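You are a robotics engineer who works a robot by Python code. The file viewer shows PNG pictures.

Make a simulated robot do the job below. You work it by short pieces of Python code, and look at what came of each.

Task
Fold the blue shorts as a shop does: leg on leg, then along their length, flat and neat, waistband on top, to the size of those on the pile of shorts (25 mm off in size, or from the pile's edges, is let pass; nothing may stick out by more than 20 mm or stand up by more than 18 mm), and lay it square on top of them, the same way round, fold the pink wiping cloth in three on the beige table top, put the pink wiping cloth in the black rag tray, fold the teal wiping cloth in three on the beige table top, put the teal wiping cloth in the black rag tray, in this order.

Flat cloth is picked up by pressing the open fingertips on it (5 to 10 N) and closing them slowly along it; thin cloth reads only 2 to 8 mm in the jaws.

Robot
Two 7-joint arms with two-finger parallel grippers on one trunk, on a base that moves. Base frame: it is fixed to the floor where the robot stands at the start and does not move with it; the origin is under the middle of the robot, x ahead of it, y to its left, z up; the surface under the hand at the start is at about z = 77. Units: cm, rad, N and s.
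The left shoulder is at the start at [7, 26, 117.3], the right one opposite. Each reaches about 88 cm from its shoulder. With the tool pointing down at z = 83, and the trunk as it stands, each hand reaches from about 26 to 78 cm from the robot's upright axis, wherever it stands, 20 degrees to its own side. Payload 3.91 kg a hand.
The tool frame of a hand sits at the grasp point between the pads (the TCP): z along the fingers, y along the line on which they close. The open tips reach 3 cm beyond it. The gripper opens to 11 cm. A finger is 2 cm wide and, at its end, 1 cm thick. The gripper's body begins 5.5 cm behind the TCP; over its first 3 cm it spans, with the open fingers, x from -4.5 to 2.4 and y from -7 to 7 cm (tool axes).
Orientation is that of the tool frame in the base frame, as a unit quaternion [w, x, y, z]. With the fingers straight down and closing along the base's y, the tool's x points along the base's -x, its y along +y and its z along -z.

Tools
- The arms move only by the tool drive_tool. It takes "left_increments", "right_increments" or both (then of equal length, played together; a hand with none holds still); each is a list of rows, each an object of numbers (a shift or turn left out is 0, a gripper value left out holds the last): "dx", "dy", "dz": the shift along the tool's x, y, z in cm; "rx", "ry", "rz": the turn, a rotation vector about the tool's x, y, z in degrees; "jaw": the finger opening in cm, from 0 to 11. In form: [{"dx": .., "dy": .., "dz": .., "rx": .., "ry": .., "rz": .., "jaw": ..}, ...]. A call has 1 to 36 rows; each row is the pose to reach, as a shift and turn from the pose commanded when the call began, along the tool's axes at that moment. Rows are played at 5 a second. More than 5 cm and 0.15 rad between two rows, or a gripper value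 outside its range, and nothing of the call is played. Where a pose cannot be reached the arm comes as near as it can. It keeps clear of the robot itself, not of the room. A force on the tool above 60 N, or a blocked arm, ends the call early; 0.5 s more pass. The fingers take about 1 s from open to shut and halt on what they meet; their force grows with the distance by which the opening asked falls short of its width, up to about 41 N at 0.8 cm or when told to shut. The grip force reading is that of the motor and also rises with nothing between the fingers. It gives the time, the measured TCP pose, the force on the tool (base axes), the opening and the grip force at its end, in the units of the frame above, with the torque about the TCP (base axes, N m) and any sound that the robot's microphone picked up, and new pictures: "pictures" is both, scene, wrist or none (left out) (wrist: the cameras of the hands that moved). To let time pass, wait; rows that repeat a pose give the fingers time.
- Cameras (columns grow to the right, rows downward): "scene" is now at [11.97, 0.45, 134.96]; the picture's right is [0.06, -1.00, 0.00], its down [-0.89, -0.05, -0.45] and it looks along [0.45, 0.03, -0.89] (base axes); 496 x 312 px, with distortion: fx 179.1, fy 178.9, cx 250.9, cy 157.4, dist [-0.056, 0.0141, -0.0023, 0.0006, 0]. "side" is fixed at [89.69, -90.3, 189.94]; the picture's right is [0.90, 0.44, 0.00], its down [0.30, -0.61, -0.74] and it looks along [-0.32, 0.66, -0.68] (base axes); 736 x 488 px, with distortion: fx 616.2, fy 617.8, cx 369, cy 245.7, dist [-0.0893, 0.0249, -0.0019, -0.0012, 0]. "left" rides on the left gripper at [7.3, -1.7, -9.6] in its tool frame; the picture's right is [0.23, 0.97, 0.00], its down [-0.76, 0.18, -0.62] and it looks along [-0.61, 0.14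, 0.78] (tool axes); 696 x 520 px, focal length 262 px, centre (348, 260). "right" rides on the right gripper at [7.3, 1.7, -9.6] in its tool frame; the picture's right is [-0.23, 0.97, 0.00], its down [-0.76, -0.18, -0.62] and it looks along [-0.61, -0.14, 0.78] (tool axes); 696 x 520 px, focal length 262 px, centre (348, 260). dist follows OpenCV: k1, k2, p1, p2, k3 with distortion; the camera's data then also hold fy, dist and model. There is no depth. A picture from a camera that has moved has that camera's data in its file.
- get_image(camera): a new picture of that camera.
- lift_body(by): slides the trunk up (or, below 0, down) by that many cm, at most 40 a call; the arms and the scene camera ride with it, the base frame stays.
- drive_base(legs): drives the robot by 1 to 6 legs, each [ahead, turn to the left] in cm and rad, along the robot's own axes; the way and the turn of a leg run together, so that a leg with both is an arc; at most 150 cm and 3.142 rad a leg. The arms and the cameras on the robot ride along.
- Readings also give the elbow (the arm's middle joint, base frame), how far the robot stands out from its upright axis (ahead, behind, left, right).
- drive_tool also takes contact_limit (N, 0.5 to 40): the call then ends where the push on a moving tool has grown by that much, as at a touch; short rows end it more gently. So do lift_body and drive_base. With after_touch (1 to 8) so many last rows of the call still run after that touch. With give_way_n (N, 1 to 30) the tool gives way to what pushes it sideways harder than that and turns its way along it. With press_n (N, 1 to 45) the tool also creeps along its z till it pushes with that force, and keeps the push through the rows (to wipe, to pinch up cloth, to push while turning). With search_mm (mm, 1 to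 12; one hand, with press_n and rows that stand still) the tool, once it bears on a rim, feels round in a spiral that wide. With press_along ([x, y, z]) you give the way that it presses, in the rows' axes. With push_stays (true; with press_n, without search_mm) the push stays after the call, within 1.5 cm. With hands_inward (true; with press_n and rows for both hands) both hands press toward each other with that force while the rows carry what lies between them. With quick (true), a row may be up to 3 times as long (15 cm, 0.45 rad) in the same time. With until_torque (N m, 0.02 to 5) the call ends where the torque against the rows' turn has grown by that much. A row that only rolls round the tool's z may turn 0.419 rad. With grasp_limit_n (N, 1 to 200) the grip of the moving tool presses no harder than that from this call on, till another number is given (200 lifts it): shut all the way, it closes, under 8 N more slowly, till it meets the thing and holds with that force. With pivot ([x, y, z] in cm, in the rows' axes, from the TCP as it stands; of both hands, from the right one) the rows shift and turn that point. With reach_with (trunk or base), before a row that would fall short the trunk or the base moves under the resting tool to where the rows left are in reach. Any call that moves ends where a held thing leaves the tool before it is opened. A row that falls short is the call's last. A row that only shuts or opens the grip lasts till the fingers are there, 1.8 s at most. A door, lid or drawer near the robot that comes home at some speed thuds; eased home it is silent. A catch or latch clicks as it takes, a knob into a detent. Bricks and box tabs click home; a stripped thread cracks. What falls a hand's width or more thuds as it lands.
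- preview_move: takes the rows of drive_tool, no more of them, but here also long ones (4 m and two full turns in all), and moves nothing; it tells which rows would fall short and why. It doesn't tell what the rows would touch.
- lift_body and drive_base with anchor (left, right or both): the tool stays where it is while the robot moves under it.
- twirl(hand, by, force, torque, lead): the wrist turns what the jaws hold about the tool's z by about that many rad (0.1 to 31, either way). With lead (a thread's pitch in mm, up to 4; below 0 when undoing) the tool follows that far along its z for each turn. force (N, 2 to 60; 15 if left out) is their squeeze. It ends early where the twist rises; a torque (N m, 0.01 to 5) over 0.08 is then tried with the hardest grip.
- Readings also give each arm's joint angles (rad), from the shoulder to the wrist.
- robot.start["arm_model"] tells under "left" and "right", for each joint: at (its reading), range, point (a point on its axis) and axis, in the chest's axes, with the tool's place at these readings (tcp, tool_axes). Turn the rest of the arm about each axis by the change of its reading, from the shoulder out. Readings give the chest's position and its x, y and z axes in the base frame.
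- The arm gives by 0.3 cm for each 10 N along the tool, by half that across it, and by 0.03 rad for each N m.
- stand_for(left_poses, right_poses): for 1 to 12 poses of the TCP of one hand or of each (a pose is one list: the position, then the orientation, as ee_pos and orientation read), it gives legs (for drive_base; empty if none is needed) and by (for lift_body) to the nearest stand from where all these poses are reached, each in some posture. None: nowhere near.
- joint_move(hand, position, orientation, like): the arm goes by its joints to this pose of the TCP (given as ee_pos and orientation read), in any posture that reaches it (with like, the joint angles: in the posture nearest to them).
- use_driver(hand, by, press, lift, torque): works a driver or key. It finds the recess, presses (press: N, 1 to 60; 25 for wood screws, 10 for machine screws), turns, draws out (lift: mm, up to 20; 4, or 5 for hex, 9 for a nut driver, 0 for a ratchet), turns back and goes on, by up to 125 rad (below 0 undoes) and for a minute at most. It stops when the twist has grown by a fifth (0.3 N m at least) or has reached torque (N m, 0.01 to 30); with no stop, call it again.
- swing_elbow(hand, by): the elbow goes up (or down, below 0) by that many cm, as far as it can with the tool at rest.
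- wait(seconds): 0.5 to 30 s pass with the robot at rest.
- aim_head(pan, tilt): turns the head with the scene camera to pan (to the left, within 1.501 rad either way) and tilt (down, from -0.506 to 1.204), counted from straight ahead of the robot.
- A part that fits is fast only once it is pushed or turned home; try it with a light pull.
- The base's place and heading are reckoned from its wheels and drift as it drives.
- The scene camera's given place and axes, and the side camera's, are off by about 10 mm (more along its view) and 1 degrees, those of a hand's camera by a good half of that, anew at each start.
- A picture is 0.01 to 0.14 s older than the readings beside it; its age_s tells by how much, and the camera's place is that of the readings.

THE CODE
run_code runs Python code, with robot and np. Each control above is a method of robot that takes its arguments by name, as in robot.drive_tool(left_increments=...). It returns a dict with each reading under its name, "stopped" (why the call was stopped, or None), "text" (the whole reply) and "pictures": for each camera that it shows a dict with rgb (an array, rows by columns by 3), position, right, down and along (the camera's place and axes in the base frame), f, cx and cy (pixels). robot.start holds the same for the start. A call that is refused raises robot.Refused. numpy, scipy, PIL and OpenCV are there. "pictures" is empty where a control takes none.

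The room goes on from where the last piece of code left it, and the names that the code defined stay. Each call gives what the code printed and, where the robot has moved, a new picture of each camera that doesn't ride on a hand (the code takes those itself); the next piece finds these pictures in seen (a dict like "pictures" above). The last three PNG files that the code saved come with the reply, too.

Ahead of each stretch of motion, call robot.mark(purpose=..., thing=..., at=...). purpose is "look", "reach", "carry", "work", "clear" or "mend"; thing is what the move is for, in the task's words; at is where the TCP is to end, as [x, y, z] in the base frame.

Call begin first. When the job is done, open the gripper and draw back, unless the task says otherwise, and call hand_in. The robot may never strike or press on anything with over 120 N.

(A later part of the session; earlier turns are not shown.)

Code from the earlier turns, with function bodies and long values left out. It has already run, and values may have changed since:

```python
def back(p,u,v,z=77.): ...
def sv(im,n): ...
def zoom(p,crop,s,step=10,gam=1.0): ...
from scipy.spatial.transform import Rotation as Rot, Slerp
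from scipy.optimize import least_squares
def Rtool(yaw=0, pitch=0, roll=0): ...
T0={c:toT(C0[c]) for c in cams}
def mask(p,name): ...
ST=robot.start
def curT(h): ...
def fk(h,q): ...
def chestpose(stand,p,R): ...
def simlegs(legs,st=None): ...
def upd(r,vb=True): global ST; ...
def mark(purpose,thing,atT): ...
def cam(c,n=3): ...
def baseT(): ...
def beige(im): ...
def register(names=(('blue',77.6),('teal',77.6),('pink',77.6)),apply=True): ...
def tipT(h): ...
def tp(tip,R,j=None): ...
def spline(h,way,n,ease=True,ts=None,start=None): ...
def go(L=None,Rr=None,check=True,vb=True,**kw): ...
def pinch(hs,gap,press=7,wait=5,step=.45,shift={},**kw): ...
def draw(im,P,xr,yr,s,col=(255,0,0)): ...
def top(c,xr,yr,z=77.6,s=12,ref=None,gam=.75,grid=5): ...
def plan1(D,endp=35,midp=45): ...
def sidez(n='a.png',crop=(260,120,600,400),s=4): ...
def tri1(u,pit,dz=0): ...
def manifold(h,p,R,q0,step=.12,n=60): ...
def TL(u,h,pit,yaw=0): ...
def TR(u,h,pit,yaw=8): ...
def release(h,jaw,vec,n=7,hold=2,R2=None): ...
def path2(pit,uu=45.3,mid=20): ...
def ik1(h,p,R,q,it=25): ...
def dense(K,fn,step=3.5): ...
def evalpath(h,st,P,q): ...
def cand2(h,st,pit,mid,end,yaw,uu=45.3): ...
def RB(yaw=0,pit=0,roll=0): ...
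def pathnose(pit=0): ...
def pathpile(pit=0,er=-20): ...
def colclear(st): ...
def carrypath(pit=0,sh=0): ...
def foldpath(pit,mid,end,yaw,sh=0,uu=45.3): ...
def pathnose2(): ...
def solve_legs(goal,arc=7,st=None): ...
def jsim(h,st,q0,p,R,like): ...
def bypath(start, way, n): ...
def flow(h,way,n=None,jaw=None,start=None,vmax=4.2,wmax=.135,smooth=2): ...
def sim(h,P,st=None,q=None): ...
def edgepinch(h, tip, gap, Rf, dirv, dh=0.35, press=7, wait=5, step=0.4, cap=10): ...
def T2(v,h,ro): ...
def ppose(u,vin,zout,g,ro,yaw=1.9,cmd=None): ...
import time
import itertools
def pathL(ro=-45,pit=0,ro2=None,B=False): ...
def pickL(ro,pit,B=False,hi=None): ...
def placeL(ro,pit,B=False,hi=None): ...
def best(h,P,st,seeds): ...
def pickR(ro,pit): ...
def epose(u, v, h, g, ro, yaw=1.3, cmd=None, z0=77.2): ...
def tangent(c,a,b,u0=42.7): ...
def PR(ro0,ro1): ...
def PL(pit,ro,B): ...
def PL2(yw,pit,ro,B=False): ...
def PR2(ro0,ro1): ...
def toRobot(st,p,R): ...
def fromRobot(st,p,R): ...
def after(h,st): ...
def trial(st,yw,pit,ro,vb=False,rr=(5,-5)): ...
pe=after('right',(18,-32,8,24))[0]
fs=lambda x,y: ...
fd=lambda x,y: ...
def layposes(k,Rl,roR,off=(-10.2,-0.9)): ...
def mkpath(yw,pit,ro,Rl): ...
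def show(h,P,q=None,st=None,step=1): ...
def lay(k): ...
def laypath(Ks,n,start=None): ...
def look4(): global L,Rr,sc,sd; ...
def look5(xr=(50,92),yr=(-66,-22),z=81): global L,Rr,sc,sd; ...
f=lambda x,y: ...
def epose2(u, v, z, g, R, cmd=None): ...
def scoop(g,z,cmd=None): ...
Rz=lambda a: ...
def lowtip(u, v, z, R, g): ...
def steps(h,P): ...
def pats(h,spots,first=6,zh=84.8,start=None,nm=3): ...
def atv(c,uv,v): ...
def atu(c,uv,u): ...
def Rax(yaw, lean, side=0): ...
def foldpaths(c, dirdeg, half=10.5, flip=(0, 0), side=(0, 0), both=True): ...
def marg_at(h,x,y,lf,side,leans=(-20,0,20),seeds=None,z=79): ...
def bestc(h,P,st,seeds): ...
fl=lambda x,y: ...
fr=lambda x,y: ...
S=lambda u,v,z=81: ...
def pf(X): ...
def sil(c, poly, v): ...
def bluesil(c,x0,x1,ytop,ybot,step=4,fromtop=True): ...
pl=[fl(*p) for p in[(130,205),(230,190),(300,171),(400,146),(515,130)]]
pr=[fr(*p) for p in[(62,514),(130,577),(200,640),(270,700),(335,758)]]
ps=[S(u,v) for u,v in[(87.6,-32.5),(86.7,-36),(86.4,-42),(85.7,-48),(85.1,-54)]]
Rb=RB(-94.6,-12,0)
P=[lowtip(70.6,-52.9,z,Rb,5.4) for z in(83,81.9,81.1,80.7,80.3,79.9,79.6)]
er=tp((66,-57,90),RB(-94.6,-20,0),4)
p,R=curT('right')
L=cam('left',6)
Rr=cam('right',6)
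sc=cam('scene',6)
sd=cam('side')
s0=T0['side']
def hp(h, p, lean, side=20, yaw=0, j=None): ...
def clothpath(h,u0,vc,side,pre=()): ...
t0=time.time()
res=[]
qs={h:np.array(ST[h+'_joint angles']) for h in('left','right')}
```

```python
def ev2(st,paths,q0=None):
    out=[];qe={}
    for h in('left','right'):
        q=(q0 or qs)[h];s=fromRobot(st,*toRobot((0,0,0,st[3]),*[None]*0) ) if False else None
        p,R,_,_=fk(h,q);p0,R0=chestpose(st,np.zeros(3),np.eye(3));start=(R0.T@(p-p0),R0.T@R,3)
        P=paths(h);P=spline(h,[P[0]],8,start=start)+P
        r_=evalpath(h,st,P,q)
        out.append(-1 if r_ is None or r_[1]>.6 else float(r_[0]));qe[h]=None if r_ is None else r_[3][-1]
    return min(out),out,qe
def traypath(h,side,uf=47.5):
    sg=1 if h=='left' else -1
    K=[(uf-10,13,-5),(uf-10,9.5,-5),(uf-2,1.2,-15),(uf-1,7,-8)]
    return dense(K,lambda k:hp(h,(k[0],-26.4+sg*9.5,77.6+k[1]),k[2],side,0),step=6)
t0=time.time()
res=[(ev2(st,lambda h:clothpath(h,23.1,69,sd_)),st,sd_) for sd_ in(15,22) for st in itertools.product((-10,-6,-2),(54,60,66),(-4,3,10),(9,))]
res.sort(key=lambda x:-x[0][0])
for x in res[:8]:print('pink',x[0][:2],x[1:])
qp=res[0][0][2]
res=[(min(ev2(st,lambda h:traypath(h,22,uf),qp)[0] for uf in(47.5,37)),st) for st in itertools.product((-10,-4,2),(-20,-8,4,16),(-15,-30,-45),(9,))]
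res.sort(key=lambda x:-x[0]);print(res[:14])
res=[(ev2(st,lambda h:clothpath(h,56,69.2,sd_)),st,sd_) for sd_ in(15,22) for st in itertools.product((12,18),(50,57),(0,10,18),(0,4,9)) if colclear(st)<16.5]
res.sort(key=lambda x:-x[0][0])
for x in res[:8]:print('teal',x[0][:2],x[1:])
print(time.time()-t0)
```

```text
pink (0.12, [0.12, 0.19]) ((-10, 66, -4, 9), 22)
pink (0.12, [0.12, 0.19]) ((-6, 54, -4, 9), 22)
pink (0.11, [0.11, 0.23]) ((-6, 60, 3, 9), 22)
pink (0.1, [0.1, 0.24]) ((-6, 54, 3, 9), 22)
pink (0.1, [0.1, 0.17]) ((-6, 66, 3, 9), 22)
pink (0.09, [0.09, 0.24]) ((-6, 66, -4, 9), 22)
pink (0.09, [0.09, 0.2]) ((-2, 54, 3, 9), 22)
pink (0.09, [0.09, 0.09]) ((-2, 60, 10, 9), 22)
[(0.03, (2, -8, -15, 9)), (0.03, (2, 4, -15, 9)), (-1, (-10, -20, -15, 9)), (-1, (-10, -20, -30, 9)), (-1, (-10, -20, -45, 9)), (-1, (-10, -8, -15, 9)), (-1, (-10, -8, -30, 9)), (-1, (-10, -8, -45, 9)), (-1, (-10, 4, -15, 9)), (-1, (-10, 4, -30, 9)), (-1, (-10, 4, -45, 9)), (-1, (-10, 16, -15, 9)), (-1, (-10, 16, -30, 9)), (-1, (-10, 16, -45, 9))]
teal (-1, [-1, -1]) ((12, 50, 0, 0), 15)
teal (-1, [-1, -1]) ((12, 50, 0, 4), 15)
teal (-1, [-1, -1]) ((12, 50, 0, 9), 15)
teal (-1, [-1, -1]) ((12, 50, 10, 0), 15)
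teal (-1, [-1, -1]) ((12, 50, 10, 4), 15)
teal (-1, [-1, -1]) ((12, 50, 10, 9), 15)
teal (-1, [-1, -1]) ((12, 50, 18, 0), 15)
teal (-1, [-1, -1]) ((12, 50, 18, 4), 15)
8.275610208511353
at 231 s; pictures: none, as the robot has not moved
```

```python
def sh2(st,paths,q0=None,hs=('left','right'),step=2):
    for h in hs:
        q=(q0 or qs)[h];p,R,_,_=fk(h,q);p0,R0=chestpose(st,np.zeros(3),np.eye(3));start=(R0.T@(p-p0),R0.T@R,3)
        P=paths(h);P=spline(h,[P[0]],8,start=start)+P;print(h,st);show(h,P[6:],q=evalpath(h,st,P[:6],q)[3][-1] if evalpath(h,st,P[:6],q) else q,st=st,step=step)
sh2((-6,60,3,9),lambda h:clothpath(h,23.1,69,22),hs=('left',))
sh2((-4,-8,-20,9),lambda h:traypath(h,22),qp)
sh2((18,57,8,2),lambda h:clothpath(h,56,69.2,15))
```

```text
left (-6, 60, 3, 9)
0 [26.2 77.7 82.7] [ 0.93  0.82 -1.46  2.31 -1.09 -0.53  1.17] 0.0 0.2 4
2 [24.6 78.5 82.3] [ 0.92  0.83 -1.49  2.35 -1.12 -0.59  1.21] 0.0 0.16 4
4 [28.6 78.5 80.3] [ 0.93  0.79 -1.44  2.14 -1.12 -0.41  1.1 ] 0.0 0.35 5
6 [34.3 78.5 81.8] [ 1.07  0.68 -1.42  1.84 -1.23 -0.09  1.06] 0.0 0.23 5
8 [38.6 78.5 78.8] [ 1.11  0.52 -1.48  1.38 -1.3   0.15  0.85] 0.01 0.17 5
10 [44.1 78.5 83.3] [ 1.2   0.53 -1.45  1.43 -1.28  0.08  0.86] 0.0 0.19 5
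12 [49.6 78.5 77.3] [ 1.16  0.41 -1.52  1.09 -1.14  0.09  0.62] 0.0 0.33 5
14 [42.1 78.5 83.3] [ 1.11  0.68 -1.42  1.8  -1.12 -0.24  0.93] 0.01 0.34 5
16 [37.8 78.5 80.6] [ 0.96  0.77 -1.44  2.02 -0.93 -0.54  0.84] 0.01 0.5 4
18 [36.4 78.5 80.3] [ 0.95  0.78 -1.45  2.03 -0.95 -0.53  0.87] 0.0 0.48 4
20 [38.1 78.5 82.3] [ 1.09  0.7  -1.43  1.86 -1.15 -0.21  1.  ] 0.0 0.32 5
22 [39.4 78.5 79. ] [ 1.1   0.58 -1.47  1.52 -1.21  0.02  0.88] 0.0 0.25 5
24 [39.1 78.5 82.3] [ 1.14  0.59 -1.44  1.58 -1.28  0.06  0.95] 0.01 0.18 5
26 [37.1 78.5 92.3] [ 1.26  0.71 -1.33  2.   -1.36  0.    1.24] 0.01 0.11 5
left (-4, -8, -20, 9)
0 [ 38.1 -16.3  90.7] [ 1.21  0.48 -1.36  2.09 -1.35 -0.3   1.83] 0.0 0.11 5
2 [ 37.5 -16.9  90.6] [ 1.21  0.46 -1.37  2.1  -1.36 -0.32  1.88] 0.02 0.11 5
4 [ 41.5 -16.9  82.9] [ 1.07  0.49 -1.38  1.77 -1.21 -0.26  1.49] 0.0 0.26 5
6 [ 46.5 -16.9  84.6] [ 1.13  0.49 -1.36  1.65 -1.22 -0.2   1.4 ] 0.01 0.24 5
right (-4, -8, -20, 9)
0 [ 37.7 -35.2  90.7] [ 1.39  0.48 -1.54  1.65 -1.3   0.16  0.85] 0.0 0.17 5
2 [ 37.5 -35.9  90.6] [ 1.39  0.49 -1.55  1.64 -1.3   0.17  0.81] 0.01 0.16 5
4 [ 41.5 -35.9  82.9] [ 1.32  0.29 -1.67  1.17 -1.27  0.27  0.56] 0.0 0.2 5
6 [ 46.5 -35.9  84.6] [ 1.31  0.14 -1.5   0.79 -1.43  0.2   0.3 ] 0.0 0.03 5
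left (18, 57, 8, 2)
0 [58.4 78.  82.2] [ 1.24  0.67 -1.43  2.12 -1.32 -0.26  1.25] 0.0 0.15 5
2 [57.5 78.7 82.3] [ 1.25  0.67 -1.45  2.16 -1.36 -0.27  1.3 ] 0.0 0.1 5
4 [61.5 78.7 80.3] [ 1.25  0.6  -1.45  1.89 -1.35 -0.16  1.12] 0.01 0.12 5
6 [67.2 78.7 81.8] [ 1.35  0.44 -1.49  1.44 -1.44  0.1   0.91] 0.0 0.03 5
8 [71.5 78.7 78.8] [ 1.43  0.13 -1.84  0.74 -1.44  0.52  0.54] 0.02 0.03 5
10 [77.  78.7 83.3] [ 1.51  0.14 -1.8   0.76 -1.38  0.44  0.55] 0.0 0.09 5
12 [82.5 78.7 77.3] [ 1.41 -0.11 -2.43  0.3  -0.93  0.98  0.68] 0.02 0.13 3
13 [78.8 78.7 80.3] [ 1.39 -0.08 -1.45  0.06 -1.44  0.12  0.01] 2.39 0.03 4
14 [75.  78.7 83.3] [ 1.43 -0.12 -1.79  0.06 -1.44  0.47  0.08] 7.69 0.03 4
15 [72.8 78.7 82. ] [ 1.38 -0.05 -1.22  0.06 -1.44 -0.09 -0.1 ] 10.68 0.03 4
16 [70.7 78.7 80.6] [ 1.36 -0.02 -1.22  0.06 -1.44 -0.07 -0.15] 13.82 0.03 4
17 [68.5 78.7 79.3] [ 1.34  0.01 -1.22  0.06 -1.44 -0.04 -0.21] 17.1 0.03 4
18 [69.3 78.7 80.3] [ 1.34 -0.03 -1.22  0.06 -1.44 -0.07 -0.15] 14.16 0.03 4
19 [70.2 78.7 81.3] [ 1.37 -0.1  -1.68  0.06 -1.44  0.36  0.02] 11.64 0.03 4
20 [71.  78.7 82.3] [ 1.39 -0.17 -2.23  0.06 -1.44  0.9   0.17] 9.18 0.03 4
21 [71.7 78.7 80.6] [ 1.36 -0.19 -2.37  0.06 -1.44  1.03  0.2 ] 6.35 0.03 4
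22 [72.3 78.7 79. ] [ 1.33 -0.2  -2.49  0.06 -1.44  1.16  0.24] 3.49 0.03 4
23 [73.  78.7 77.3] [ 1.3  -0.2  -2.54  0.06 -1.44  1.2   0.26] 0.83 0.03 3
24 [72.  78.7 82.3] [ 1.36 -0.21 -2.54  0.06 -1.44  1.22  0.25] 4.7 0.03 3
25 [71.  78.7 87.3] [ 1.42 -0.21 -2.54  0.06 -1.44  1.25  0.25] 8.35 0.03 3
26 [70.  78.7 92.3] [ 1.49 -0.21 -2.54  0.06 -1.44  1.27  0.25] 11.73 0.03 3
right (18, 57, 8, 2)
0 [58.3 57.7 82.3] [ 1.4   0.32 -1.69  2.16 -1.28 -0.39  1.87] 0.0 0.18 5
2 [57.5 59.7 82.3] [ 1.4   0.25 -1.69  2.13 -1.3  -0.4   1.92] 0.0 0.16 5
4 [61.5 59.7 80.3] [ 1.36  0.3  -1.66  1.92 -1.22 -0.27  1.65] 0.01 0.24 5
6 [67.2 59.7 81.8] [ 1.41  0.28 -1.64  1.57 -1.23  0.06  1.4 ] 0.01 0.23 5
8 [71.5 59.7 78.8] [ 1.4   0.13 -1.74  1.05 -1.27  0.38  1.09] 0.0 0.2 5
10 [77.  59.7 83.3] [ 1.5   0.15 -1.73  1.06 -1.24  0.3   1.07] 0.0 0.22 5
12 [82.5 59.7 77.3] [ 1.42 -0.01 -1.9   0.64 -1.11  0.41  0.86] 0.0 0.36 5
14 [75.  59.7 83.3] [ 1.45  0.29 -1.63  1.51 -1.19 -0.12  1.28] 0.0 0.28 5
16 [70.7 59.7 80.6] [ 1.38  0.31 -1.69  1.79 -1.15 -0.46  1.45] 0.0 0.32 5
18 [69.3 59.7 80.3] [ 1.38  0.31 -1.69  1.81 -1.16 -0.45  1.48] 0.0 0.31 5
20 [71.  59.7 82.3] [ 1.43  0.29 -1.63  1.59 -1.21 -0.09  1.37] 0.0 0.26 5
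22 [72.3 59.7 79. ] [ 1.39  0.2  -1.68  1.22 -1.23  0.18  1.16] 0.01 0.24 5
24 [72.  59.7 82.3] [ 1.43  0.21 -1.63  1.25 -1.3   0.22  1.18] 0.01 0.17 5
26 [70.  59.7 92.3] [ 1.57  0.29 -1.5   1.62 -1.39  0.12  1.46] 0.01 0.07 5
at 231 s; pictures: none, as the robot has not moved
```

```python
def legs3(goal,a1,a3,st=None,th0=None):
    st=baseT() if st is None else st
    def mk(x): return [[a1,x[0]],[x[1],0],[a3,np.radians(goal[2]-st[2])-x[0]]]
    a0=np.arctan2(goal[1]-st[1],goal[0]-st[0])-np.radians(st[2]) if th0 is None else th0
    x=least_squares(lambda x:simlegs(mk(x),st)[0][:2]-np.array(goal[:2]),[a0,40]).x
    return [[round(float(a),2),round(float(b),4)] for a,b in mk(x)]
goal=(-5,60,3)
for a1,a3 in[(-15,10),(-25,10),(-20,0),(-30,15)]:
    lg=legs3(goal,a1,a3);print(lg,simlegs(lg))
lg=legs3(goal,-25,10)
assert simlegs(lg)[1]<17
pe=after('left',goal+(9,))[0]
mark('reach','pink wiping cloth',pe)
r=upd(robot.drive_base(legs=lg))
register(names=(('teal',77.6),('pink',77.6)));print(baseT())
sc=cam('scene');sd=cam('side')
sv(np.hstack([top(sc,(15,95),(40,100),77.6,11),top(sd,(15,95),(40,100),77.6,11)]),'b.png')
```

```text
[[-15.0, 1.6532], [99.73, 0.0], [10.0, -1.7197]] (array([-5., 60.,  3.]), np.float64(24.51911514804834))
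[[-25.0, 1.5875], [105.75, 0.0], [10.0, -1.654]] (array([-5., 60.,  3.]), np.float64(17.357060218996498))
[[-20.0, 1.5542], [108.53, 0.0], [0.0, -1.6207]] (array([-5., 60.,  3.]), np.float64(19.167885419547083))
[[-30.0, 1.5883], [105.89, 0.0], [15.0, -1.6548]] (array([-5., 60.,  3.]), np.float64(14.63492883843475))
Traceback (most recent call last):
  File "code134", line 11, in <module>
    assert simlegs(lg)[1]<17
           ^^^^^^^^^^^^^^^^^
AssertionError
at 231 s; pictures: none, as the robot has not moved
```

```python
lg=legs3(goal,-28,12);print(lg,simlegs(lg))
assert simlegs(lg)[1]<17
pe=after('left',goal+(9,))[0]
mark('reach','pink wiping cloth',pe)
r=upd(robot.drive_base(legs=lg))
register(names=(('teal',77.6),('pink',77.6)));register(names=(('teal',77.6),('pink',77.6)));print(baseT())
sc=cam('scene');sd=cam('side')
sv(np.hstack([top(sc,(15,95),(40,100),77.6,11),top(sd,(15,95),(40,100),77.6,11)]),'b.png')
```

```text
[[-28.0, 1.5814], [106.41, 0.0], [12.0, -1.6479]] (array([-5., 60.,  3.]), np.float64(15.516588222559964))
t 239.1 stopped stopped in leg 1: the robot was blocked (the scanner: something stands in the base's way); the commanded pose is now the measured one base [  2.7 -46.   71.7] chest z 126.26
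  left [11.76  5.56 90.1 ] zdir [ 0.66 -0.25 -0.71] gap 4.62 gf 0.2 F [0.4, 0.3, 0.3] q [1.07, 0.569, -1.309, 1.609, -0.953, 0.091, 0.836]
  right [ 45.48 -12.41  92.66] zdir [-0.29  0.17 -0.94] gap 3.95 gf 0.0 F [-0.4, 0.0, 0.6] q [1.374, 1.026, -1.616, 2.012, -1.101, -0.042, 1.136]
shift at table middle [-0.68  0.92  0.87] inliers 0.28 n [163] 6331
shift at table middle [ 0.01 -0.02 -0.01] inliers 0.28 n [182] 6412
(np.float64(2.989452528861555), np.float64(-45.865531941064354), np.float64(72.52267486899356))
at 239 s; pictures: scene, side, b.png
```

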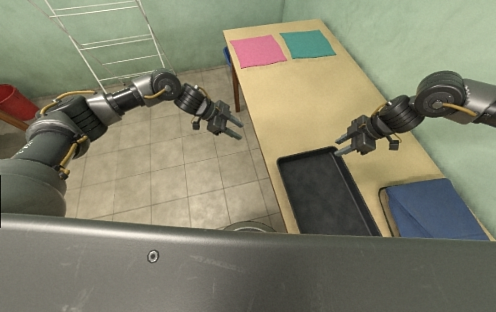

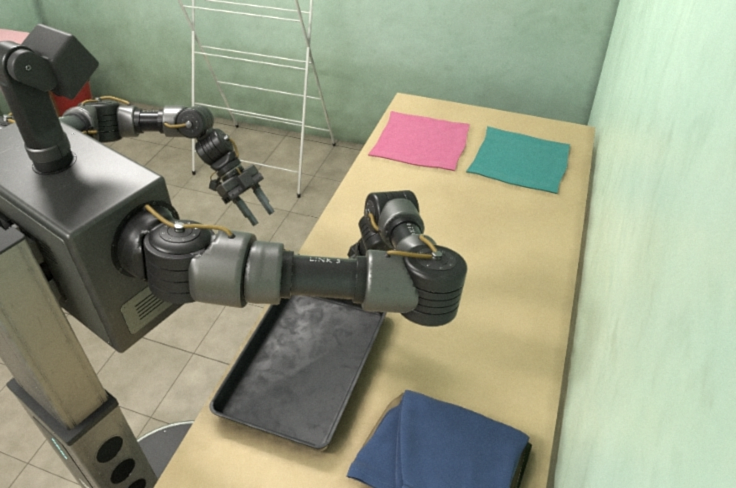

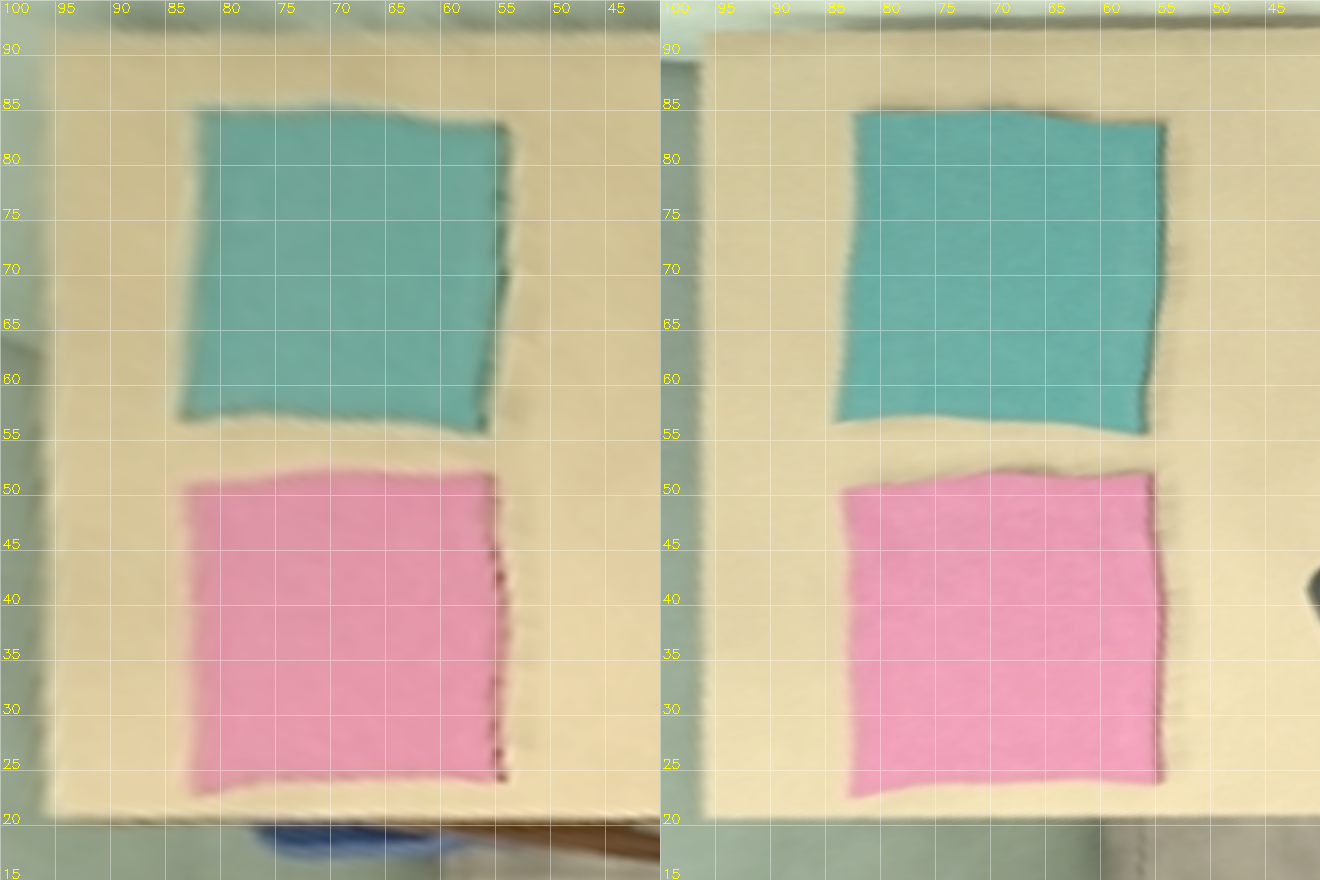

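```python
print([l for l in r['text'].split('\n') if not l.startswith(('left','right'))][:14])
lg=legs3(goal,6,12);print(lg,simlegs(lg))
assert simlegs(lg)[1]<17
pe=after('left',goal+(9,))[0]
mark('reach','pink wiping cloth',pe)
r=upd(robot.drive_base(legs=lg))
register(names=(('teal',77.6),('pink',77.6)));register(names=(('teal',77.6),('pink',77.6)));print(baseT())
sc=cam('scene');sd=cam('side')
sv(np.hstack([top(sc,(15,95),(40,100),77.6,11),top(sd,(15,95),(40,100),77.6,11)]),'b.png')
```

```text
['time: 239.1', 'trunk travel left (down, up): [-77.3, 16.7]', 'robot x, y, heading: [8.5, -45.34, 1.35]', 'stands out: [58.0, 28.0, 52.0, 64.0]', 'chest position: [8.55, -45.24, 126.26]', 'chest axes: [[0.2173, 0.9761, -0.0002], [-0.9761, 0.2173, 0.0001], [0.0001, 0.0002, 1.0]]', 'head pan, tilt: [0.061, 1.105]', 'stops so far: 1', "stopped in leg 1: the robot was blocked (the scanner: something stands in the base's way); the commanded pose is now the measured one"]
[[6.0, 0.4681], [92.88, 0.0], [12.0, -1.6815]] (array([-5., 60.,  3.]), np.float64(17.674402755377415))
Traceback (most recent call last):
  File "code136", line 3, in <module>
    assert simlegs(lg)[1]<17
           ^^^^^^^^^^^^^^^^^
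AssertionError
at 239 s; pictures: none, as the robot has not moved
```

```python
for a1 in(15,30,45):
    lg=legs3(goal,a1,12);print(lg,simlegs(lg))
lg=legs3(goal,6,12)
lg=min([legs3(goal,a1,12) for a1 in(3,6,15,30)],key=lambda l:simlegs(l)[1]);print(lg,simlegs(lg))
assert simlegs(lg)[1]<18
mark('reach','pink wiping cloth',pe)
r=upd(robot.drive_base(legs=lg))
register(names=(('teal',77.6),('pink',77.6)));register(names=(('teal',77.6),('pink',77.6)));print(baseT())
sc=cam('scene');sd=cam('side')
sv(np.hstack([top(sc,(15,95),(40,100),77.6,11),top(sd,(15,95),(40,100),77.6,11)]),'b.png')
```

```text
[[15.0, 0.4896], [84.14, 0.0], [12.0, -1.703]] (array([-5., 60.,  3.]), np.float64(18.550530293837973))
[[30.0, 0.5301], [69.58, 0.0], [12.0, -1.7435]] (array([-5., 60.,  3.]), np.float64(19.583887071040717))
[[45.0, 0.5776], [55.03, 0.0], [12.0, -1.791]] (array([-5., 60.,  3.]), np.float64(20.026204518732918))
[[3.0, 0.4614], [95.8, 0.0], [12.0, -1.6748]] (array([-5., 60.,  3.]), np.float64(17.346355127351273))
t 249.8 stopped None base [-5.1 60.8  3.5] chest z 126.26
  left [45.97 71.49 90.08] zdir [ 0.01 -0.7  -0.71] gap 4.62 gf 0.0 F [0.4, -0.5, 0.2] q [1.068, 0.567, -1.309, 1.607, -0.953, 0.091, 0.834]
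  right [41.73 33.5  92.67] zdir [ 0.05  0.34 -0.94] gap 3.95 gf 0.1 F [-0.2, 0.4, 0.4] q [1.374, 1.026, -1.614, 2.012, -1.103, -0.04, 1.136]
shift at table middle [-0.98 -0.17 -0.61] inliers 0.23 n [780] 8479
shift at table middle [0.   0.01 0.  ] inliers 0.23 n [781] 8429
(np.float64(-5.548546254133226), np.float64(61.24511125973627), np.float64(2.870994584464482))
at 250 s; pictures: scene, side, b.png
```

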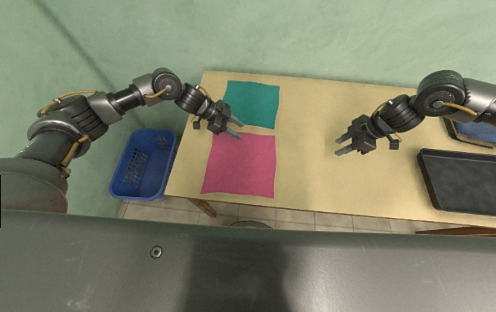

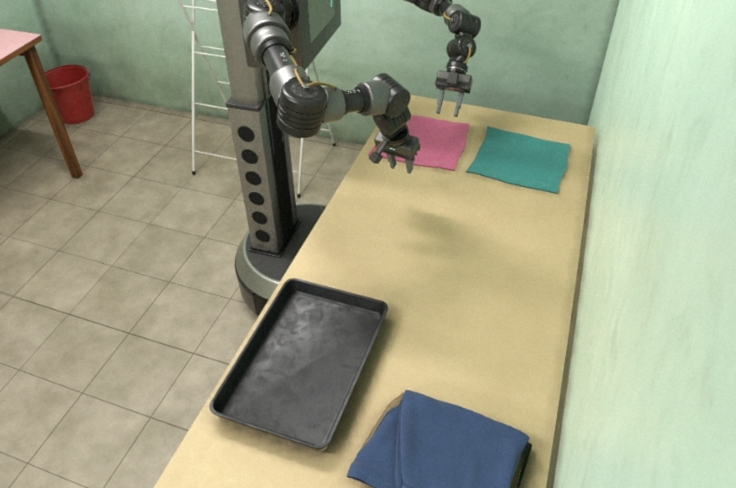

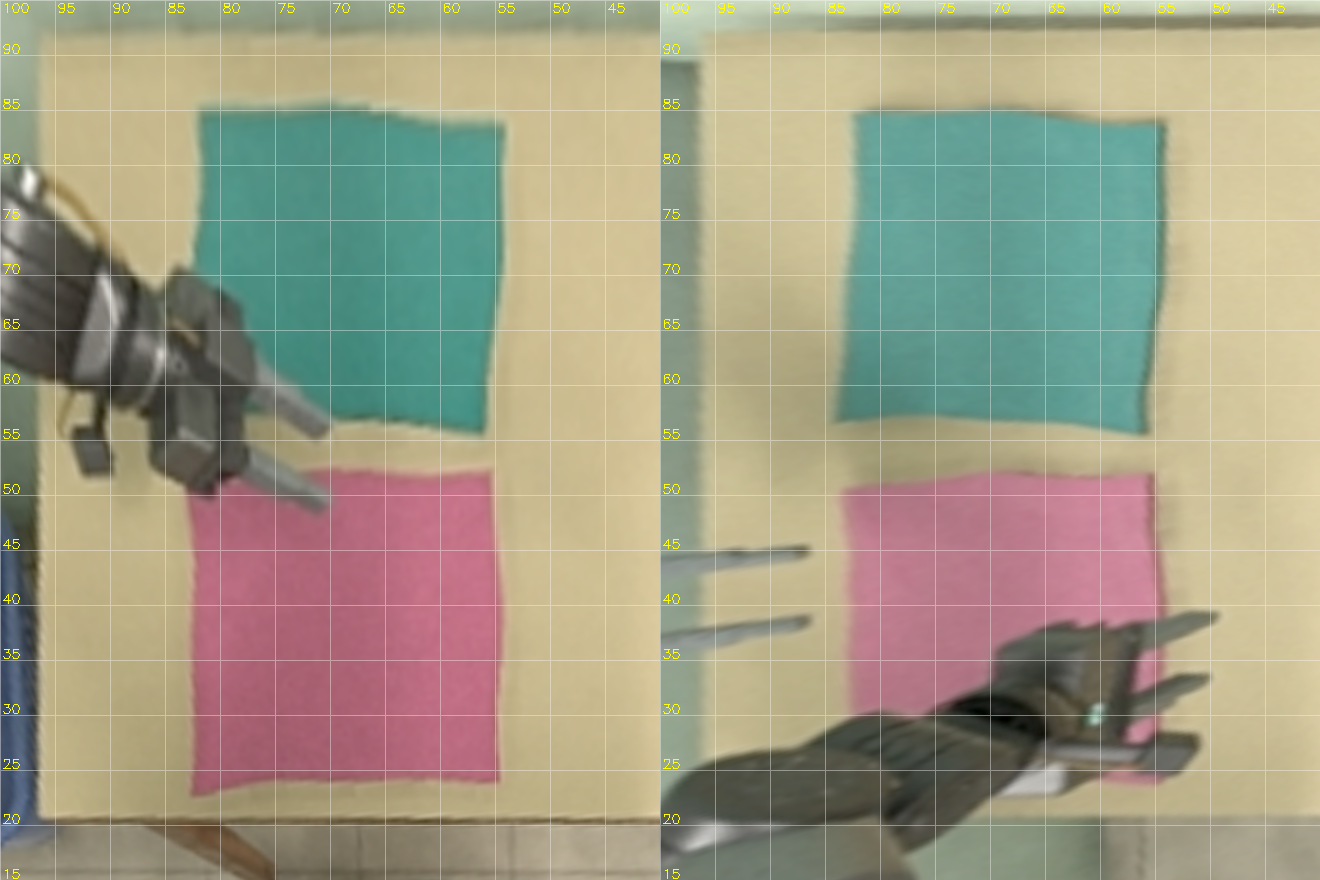

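```python
def spose(h,uin,v,zlow,g,lean,side=20,dirn=1,yaw=1.8,cmd=None):
    # inner finger's pad edge at u=uin; lowest fingertip corner at zlow
    R=hp(h,(0,0,0),lean,side,yaw)[1];y=R[:,1]*np.sign(R[0,1])*dirn
    off=min((R@np.array([x,yy,0]))[2] for x in(-.9,.9) for yy in(-g/2-.6,g/2+.6))
    tip=np.array([uin,v,0])-y*g/2;tip[2]=zlow-off
    return tp(tip,R,g if cmd is None else cmd)
HS=('left','right')
V={'left':78.3,'right':59.5};UE={'left':23.5,'right':24.1};G=3.6
tg={h:spose(h,UE[h]+3.0,V[h],78.2,G,4) for h in HS}
P={h:spline(h,[(tg[h][0]+[1.5,0,3.5],tg[h][1],G),tg[h]],13) for h in HS}
for h in HS: sim(h,P[h]);print(steps(h,P[h]))
mark('reach','pink wiping cloth',tg['left'][0])
r=go(P['left'],P['right'])
def hv(n='a.png',crop=(170,60,520,330),s=2.4,gam=.6):
    global L,Rr
    L=cam('left',3);Rr=cam('right',3);sv(np.hstack([zoom(L,crop,s,20,gam),zoom(Rr,crop,s,20,gam)]),n)
hv()
sv(np.hstack([top(L,(18,36),(68,90),77.5,30),top(Rr,(18,36),(48,70),77.5,30)]),'b.png')
```

```text
left rows 13 margin 0.2 jump 0.1 end [ 0.86  0.76 -1.51  2.26 -1.1  -0.65  1.17]
(np.float64(2.65), 0.064)
right rows 13 margin 0.27 jump 0.1 end [ 1.06  0.33 -1.8   2.15 -1.09 -0.74  1.6 ]
(np.float64(3.83), 0.027)
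t 252.9 stopped None base [-5.5 61.2  2.9] chest z 126.26
  left [24.42 79.33 81.45] zdir [ 0.08 -0.34 -0.94] gap 3.51 gf 0.0 F [0.3, -0.3, 0.2] q [0.852, 0.756, -1.508, 2.253, -1.105, -0.653, 1.161]
  right [25.13 58.42 81.55] zdir [ 0.05  0.34 -0.94] gap 3.67 gf 0.0 F [-0.2, 0.5, 0.5] q [1.061, 0.337, -1.785, 2.15, -1.098, -0.735, 1.595]
at 253 s; pictures: scene, side, a.png, b.png
```

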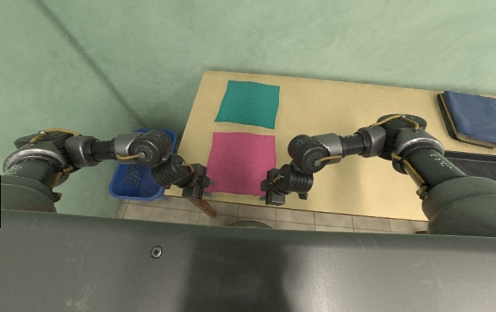

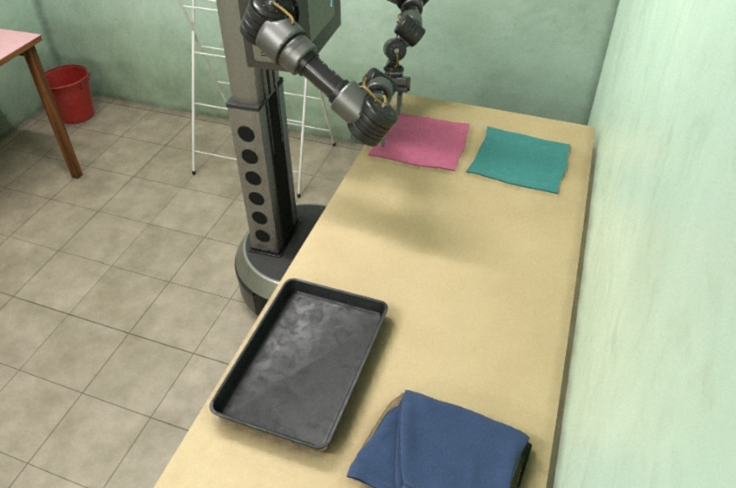

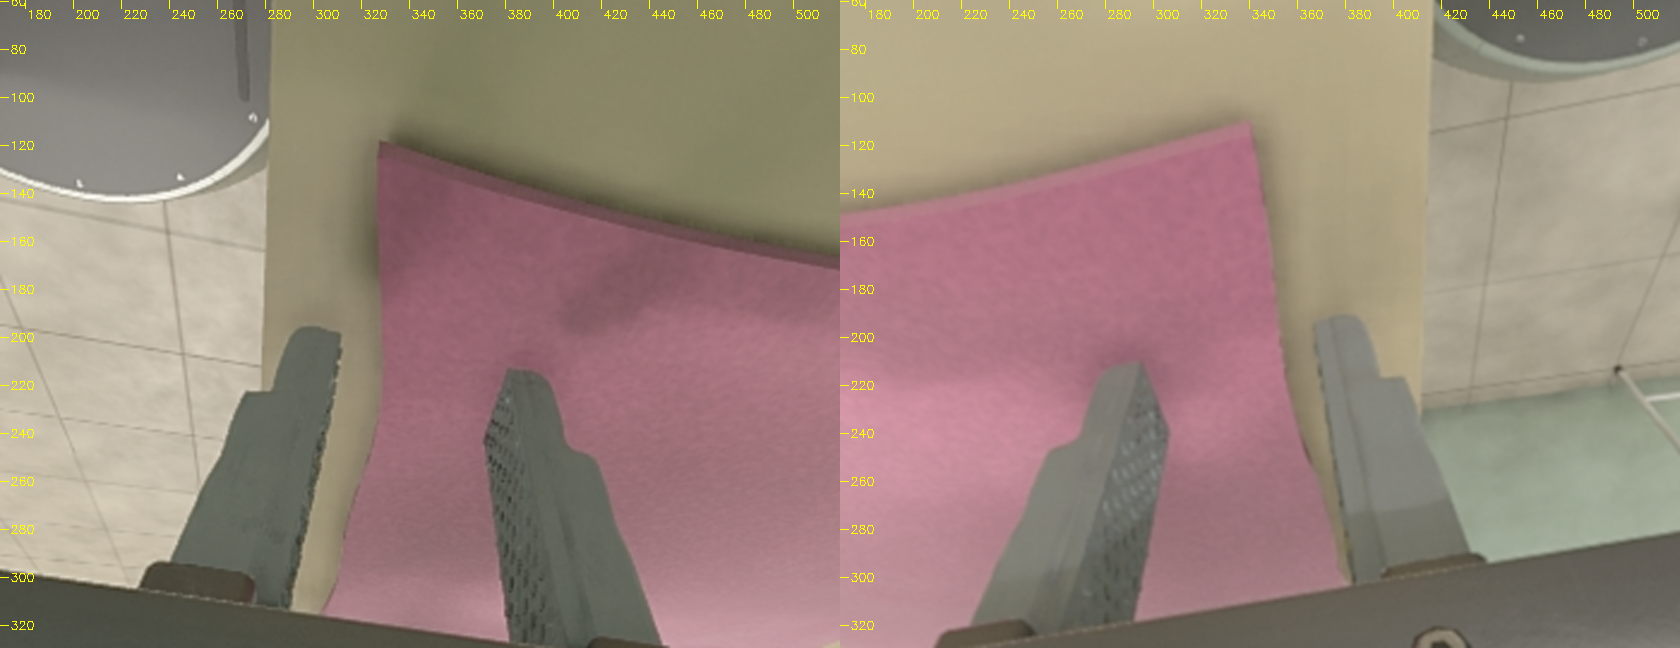

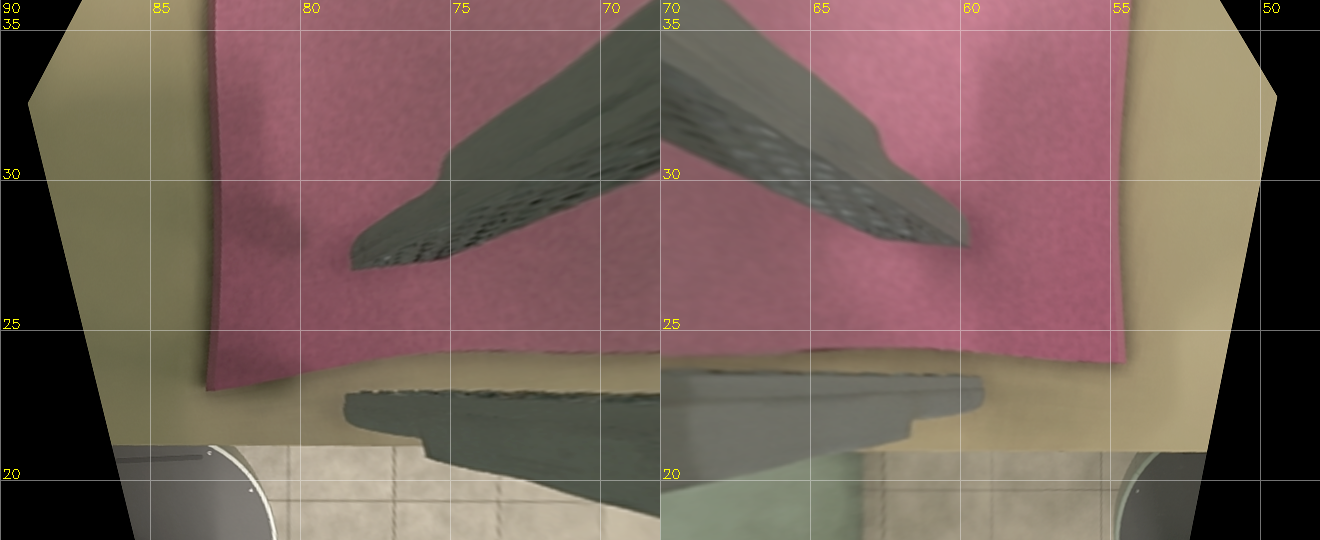

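```python
def scoop2(UI,V,G,dirn,z0=77.45,lean0=2.5,lean1=5,side=20,yaw=1.8,wait=3,step=.45,hs=HS):
    P={}
    for h in hs:
        js=[G]*wait+list(np.arange(G-step,0.35,-step))+[0,0,0];P[h]=[spose(h,UI[h],V[h],z0+.25,G,dirn*lean0,side,dirn,yaw)]
        for j in js:
            g=max(j,.6);le=lean0+(lean1-lean0)*(G-g)/(G-.6)
            P[h].append(spose(h,UI[h],V[h],z0,g,dirn*le,side,dirn,yaw,cmd=j))
    return P
UI={'left':26.7,'right':27.2}
P=scoop2(UI,V,G,1)
mark('reach','pink wiping cloth',P['left'][-1][0])
r=go(P['left'],P['right'],check=False,press_n=6)
print(tipT('left'),tipT('right'));hv()
```

```text
t 260.6 stopped None base [-5.5 61.2  2.9] chest z 126.25
  left [26.05 78.98 80.81] zdir [ 0.09 -0.35 -0.93] gap 0.59 gf 7.3 F [-0.5, -4.1, 7.9] q [0.84, 0.749, -1.485, 2.194, -1.066, -0.634, 1.091]
  right [26.53 58.88 80.45] zdir [ 0.07  0.35 -0.93] gap 0.25 gf 41.3 F [-2.7, 3.7, 8.1] q [1.035, 0.349, -1.772, 2.087, -1.044, -0.738, 1.478]
[26.33 77.93 78.01] [26.75 59.94 77.65]
at 261 s; pictures: scene, side, a.png
```

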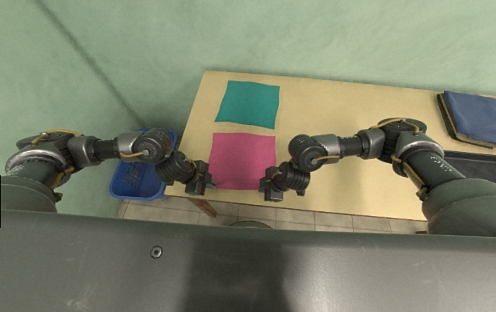

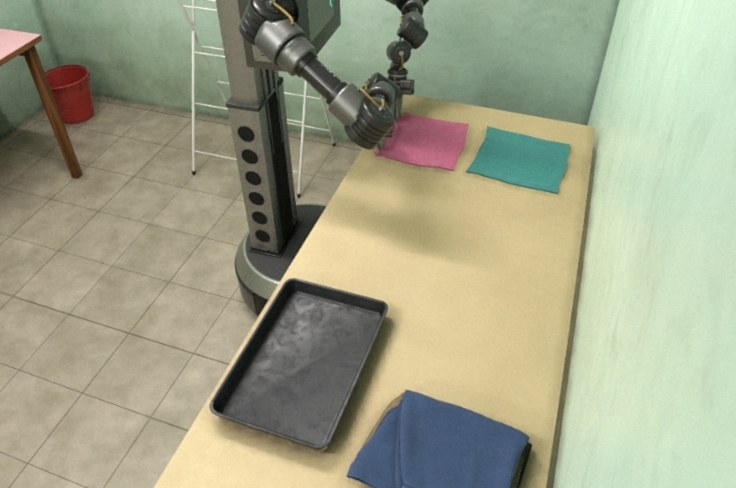

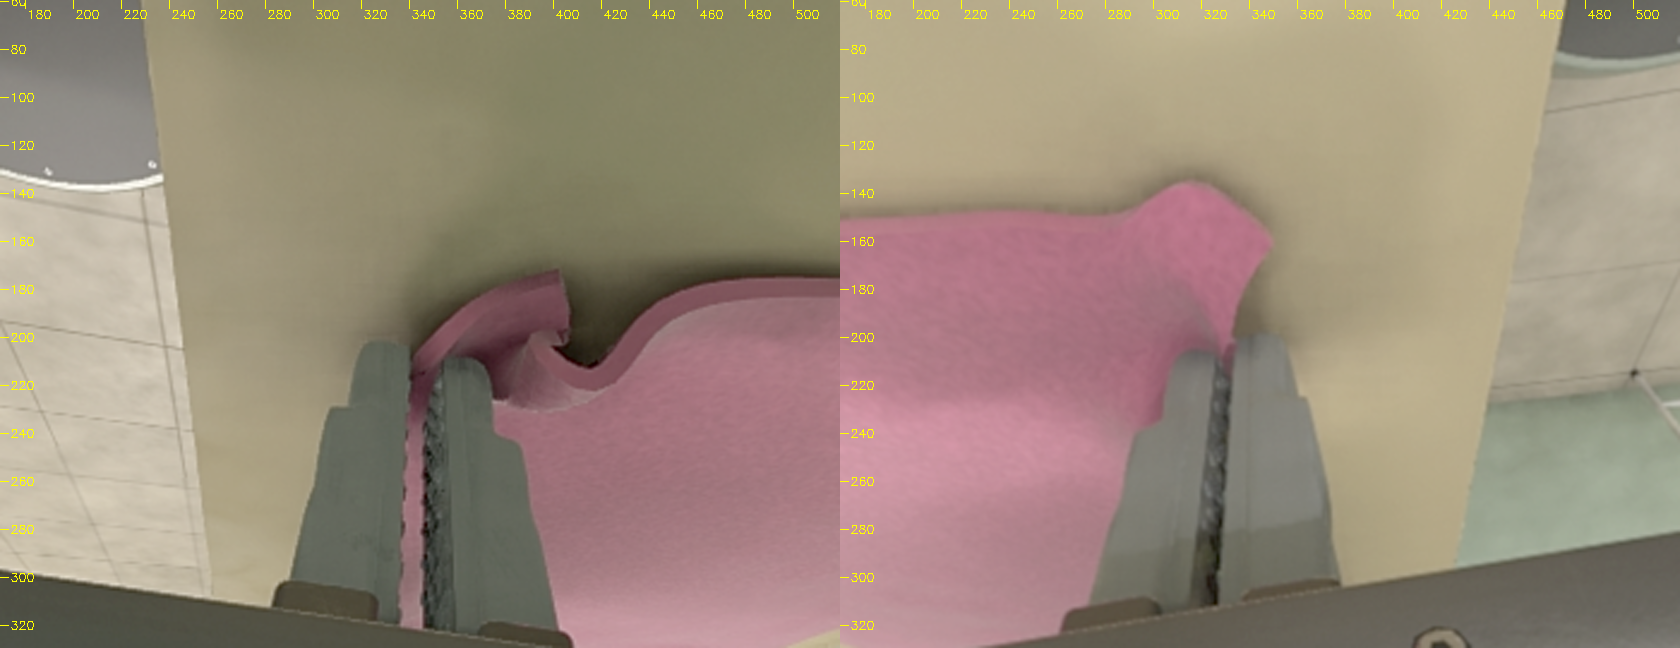

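```python
print(tipT('left'),tipT('right'))
hv()
```

```text
[26.33 77.93 78.01] [26.75 59.94 77.65]
at 261 s; pictures: a.png
```

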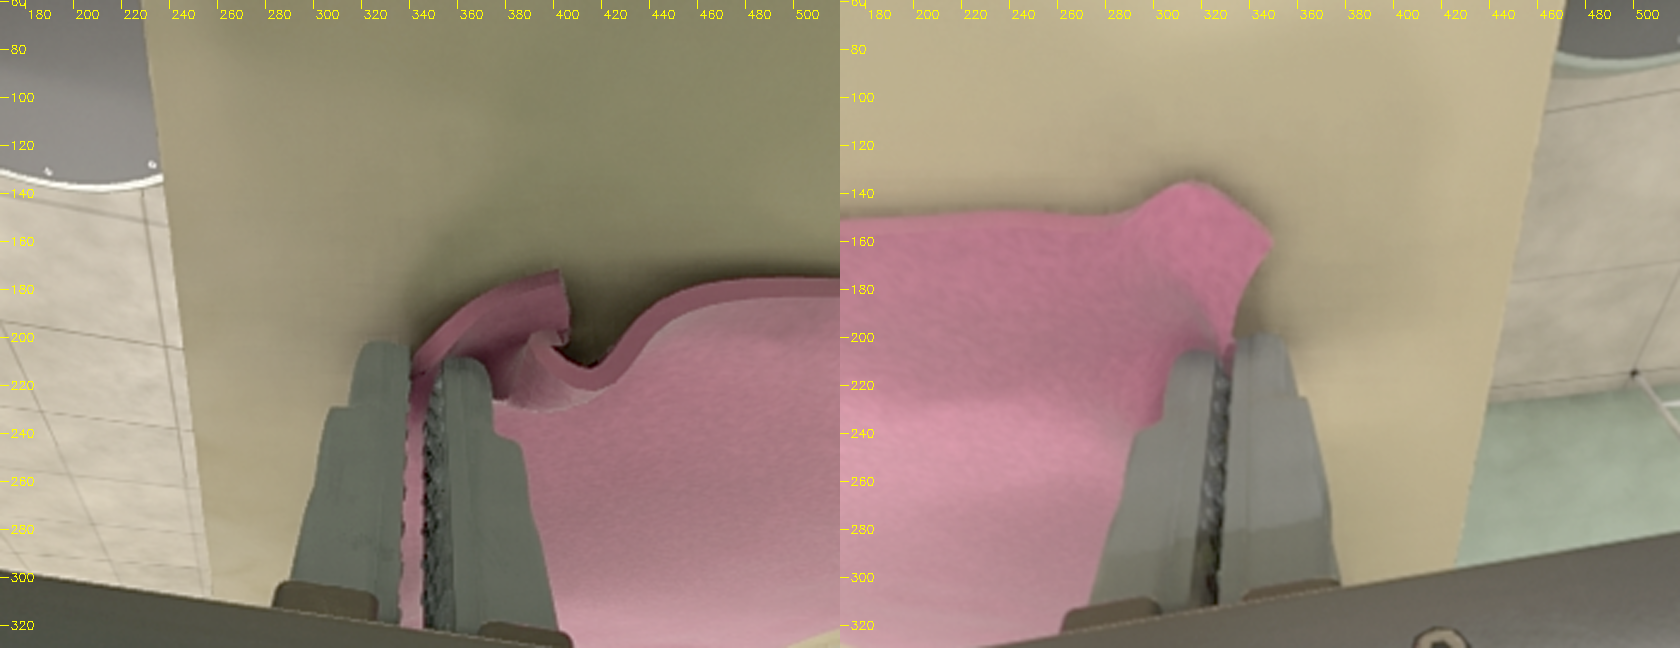

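```python
mark('work','pink wiping cloth',(32,69,85))
P={}
for h in HS:
    t=tipT(h);v=t[1]
    P[h]=spline(h,[hp(h,(28.3,v+.05,79.9),3,20,1.8,0),hp(h,(31.8,v+.16,82.6),-2,20,1.8,0)],8)
    print(steps(h,P[h]))
go(P['left'],P['right'])
hv()
sv(np.hstack([top('side',(18,60),(48,92),77.6,16),top('scene',(18,60),(48,92),77.6,16)]),'b.png')
sv(cam('scene')['rgb'],'c.png')
```

```text
(np.float64(1.17), 0.021)
(np.float64(1.16), 0.021)
t 262.7 stopped None base [-5.5 61.2  2.9] chest z 126.25
  left [31.9  79.17 85.13] zdir [-0.02 -0.34 -0.94] gap 0.32 gf 30.1 F [0.6, -3.2, 0.3] q [1.035, 0.688, -1.435, 2.073, -1.237, -0.33, 1.213]
  right [32.05 59.09 85.14] zdir [-0.04  0.34 -0.94] gap 0.25 gf 41.3 F [-0.7, 3.5, 0.7] q [1.18, 0.361, -1.667, 2.0, -1.129, -0.405, 1.513]
at 263 s; pictures: scene, side, a.png, b.png, c.png
```

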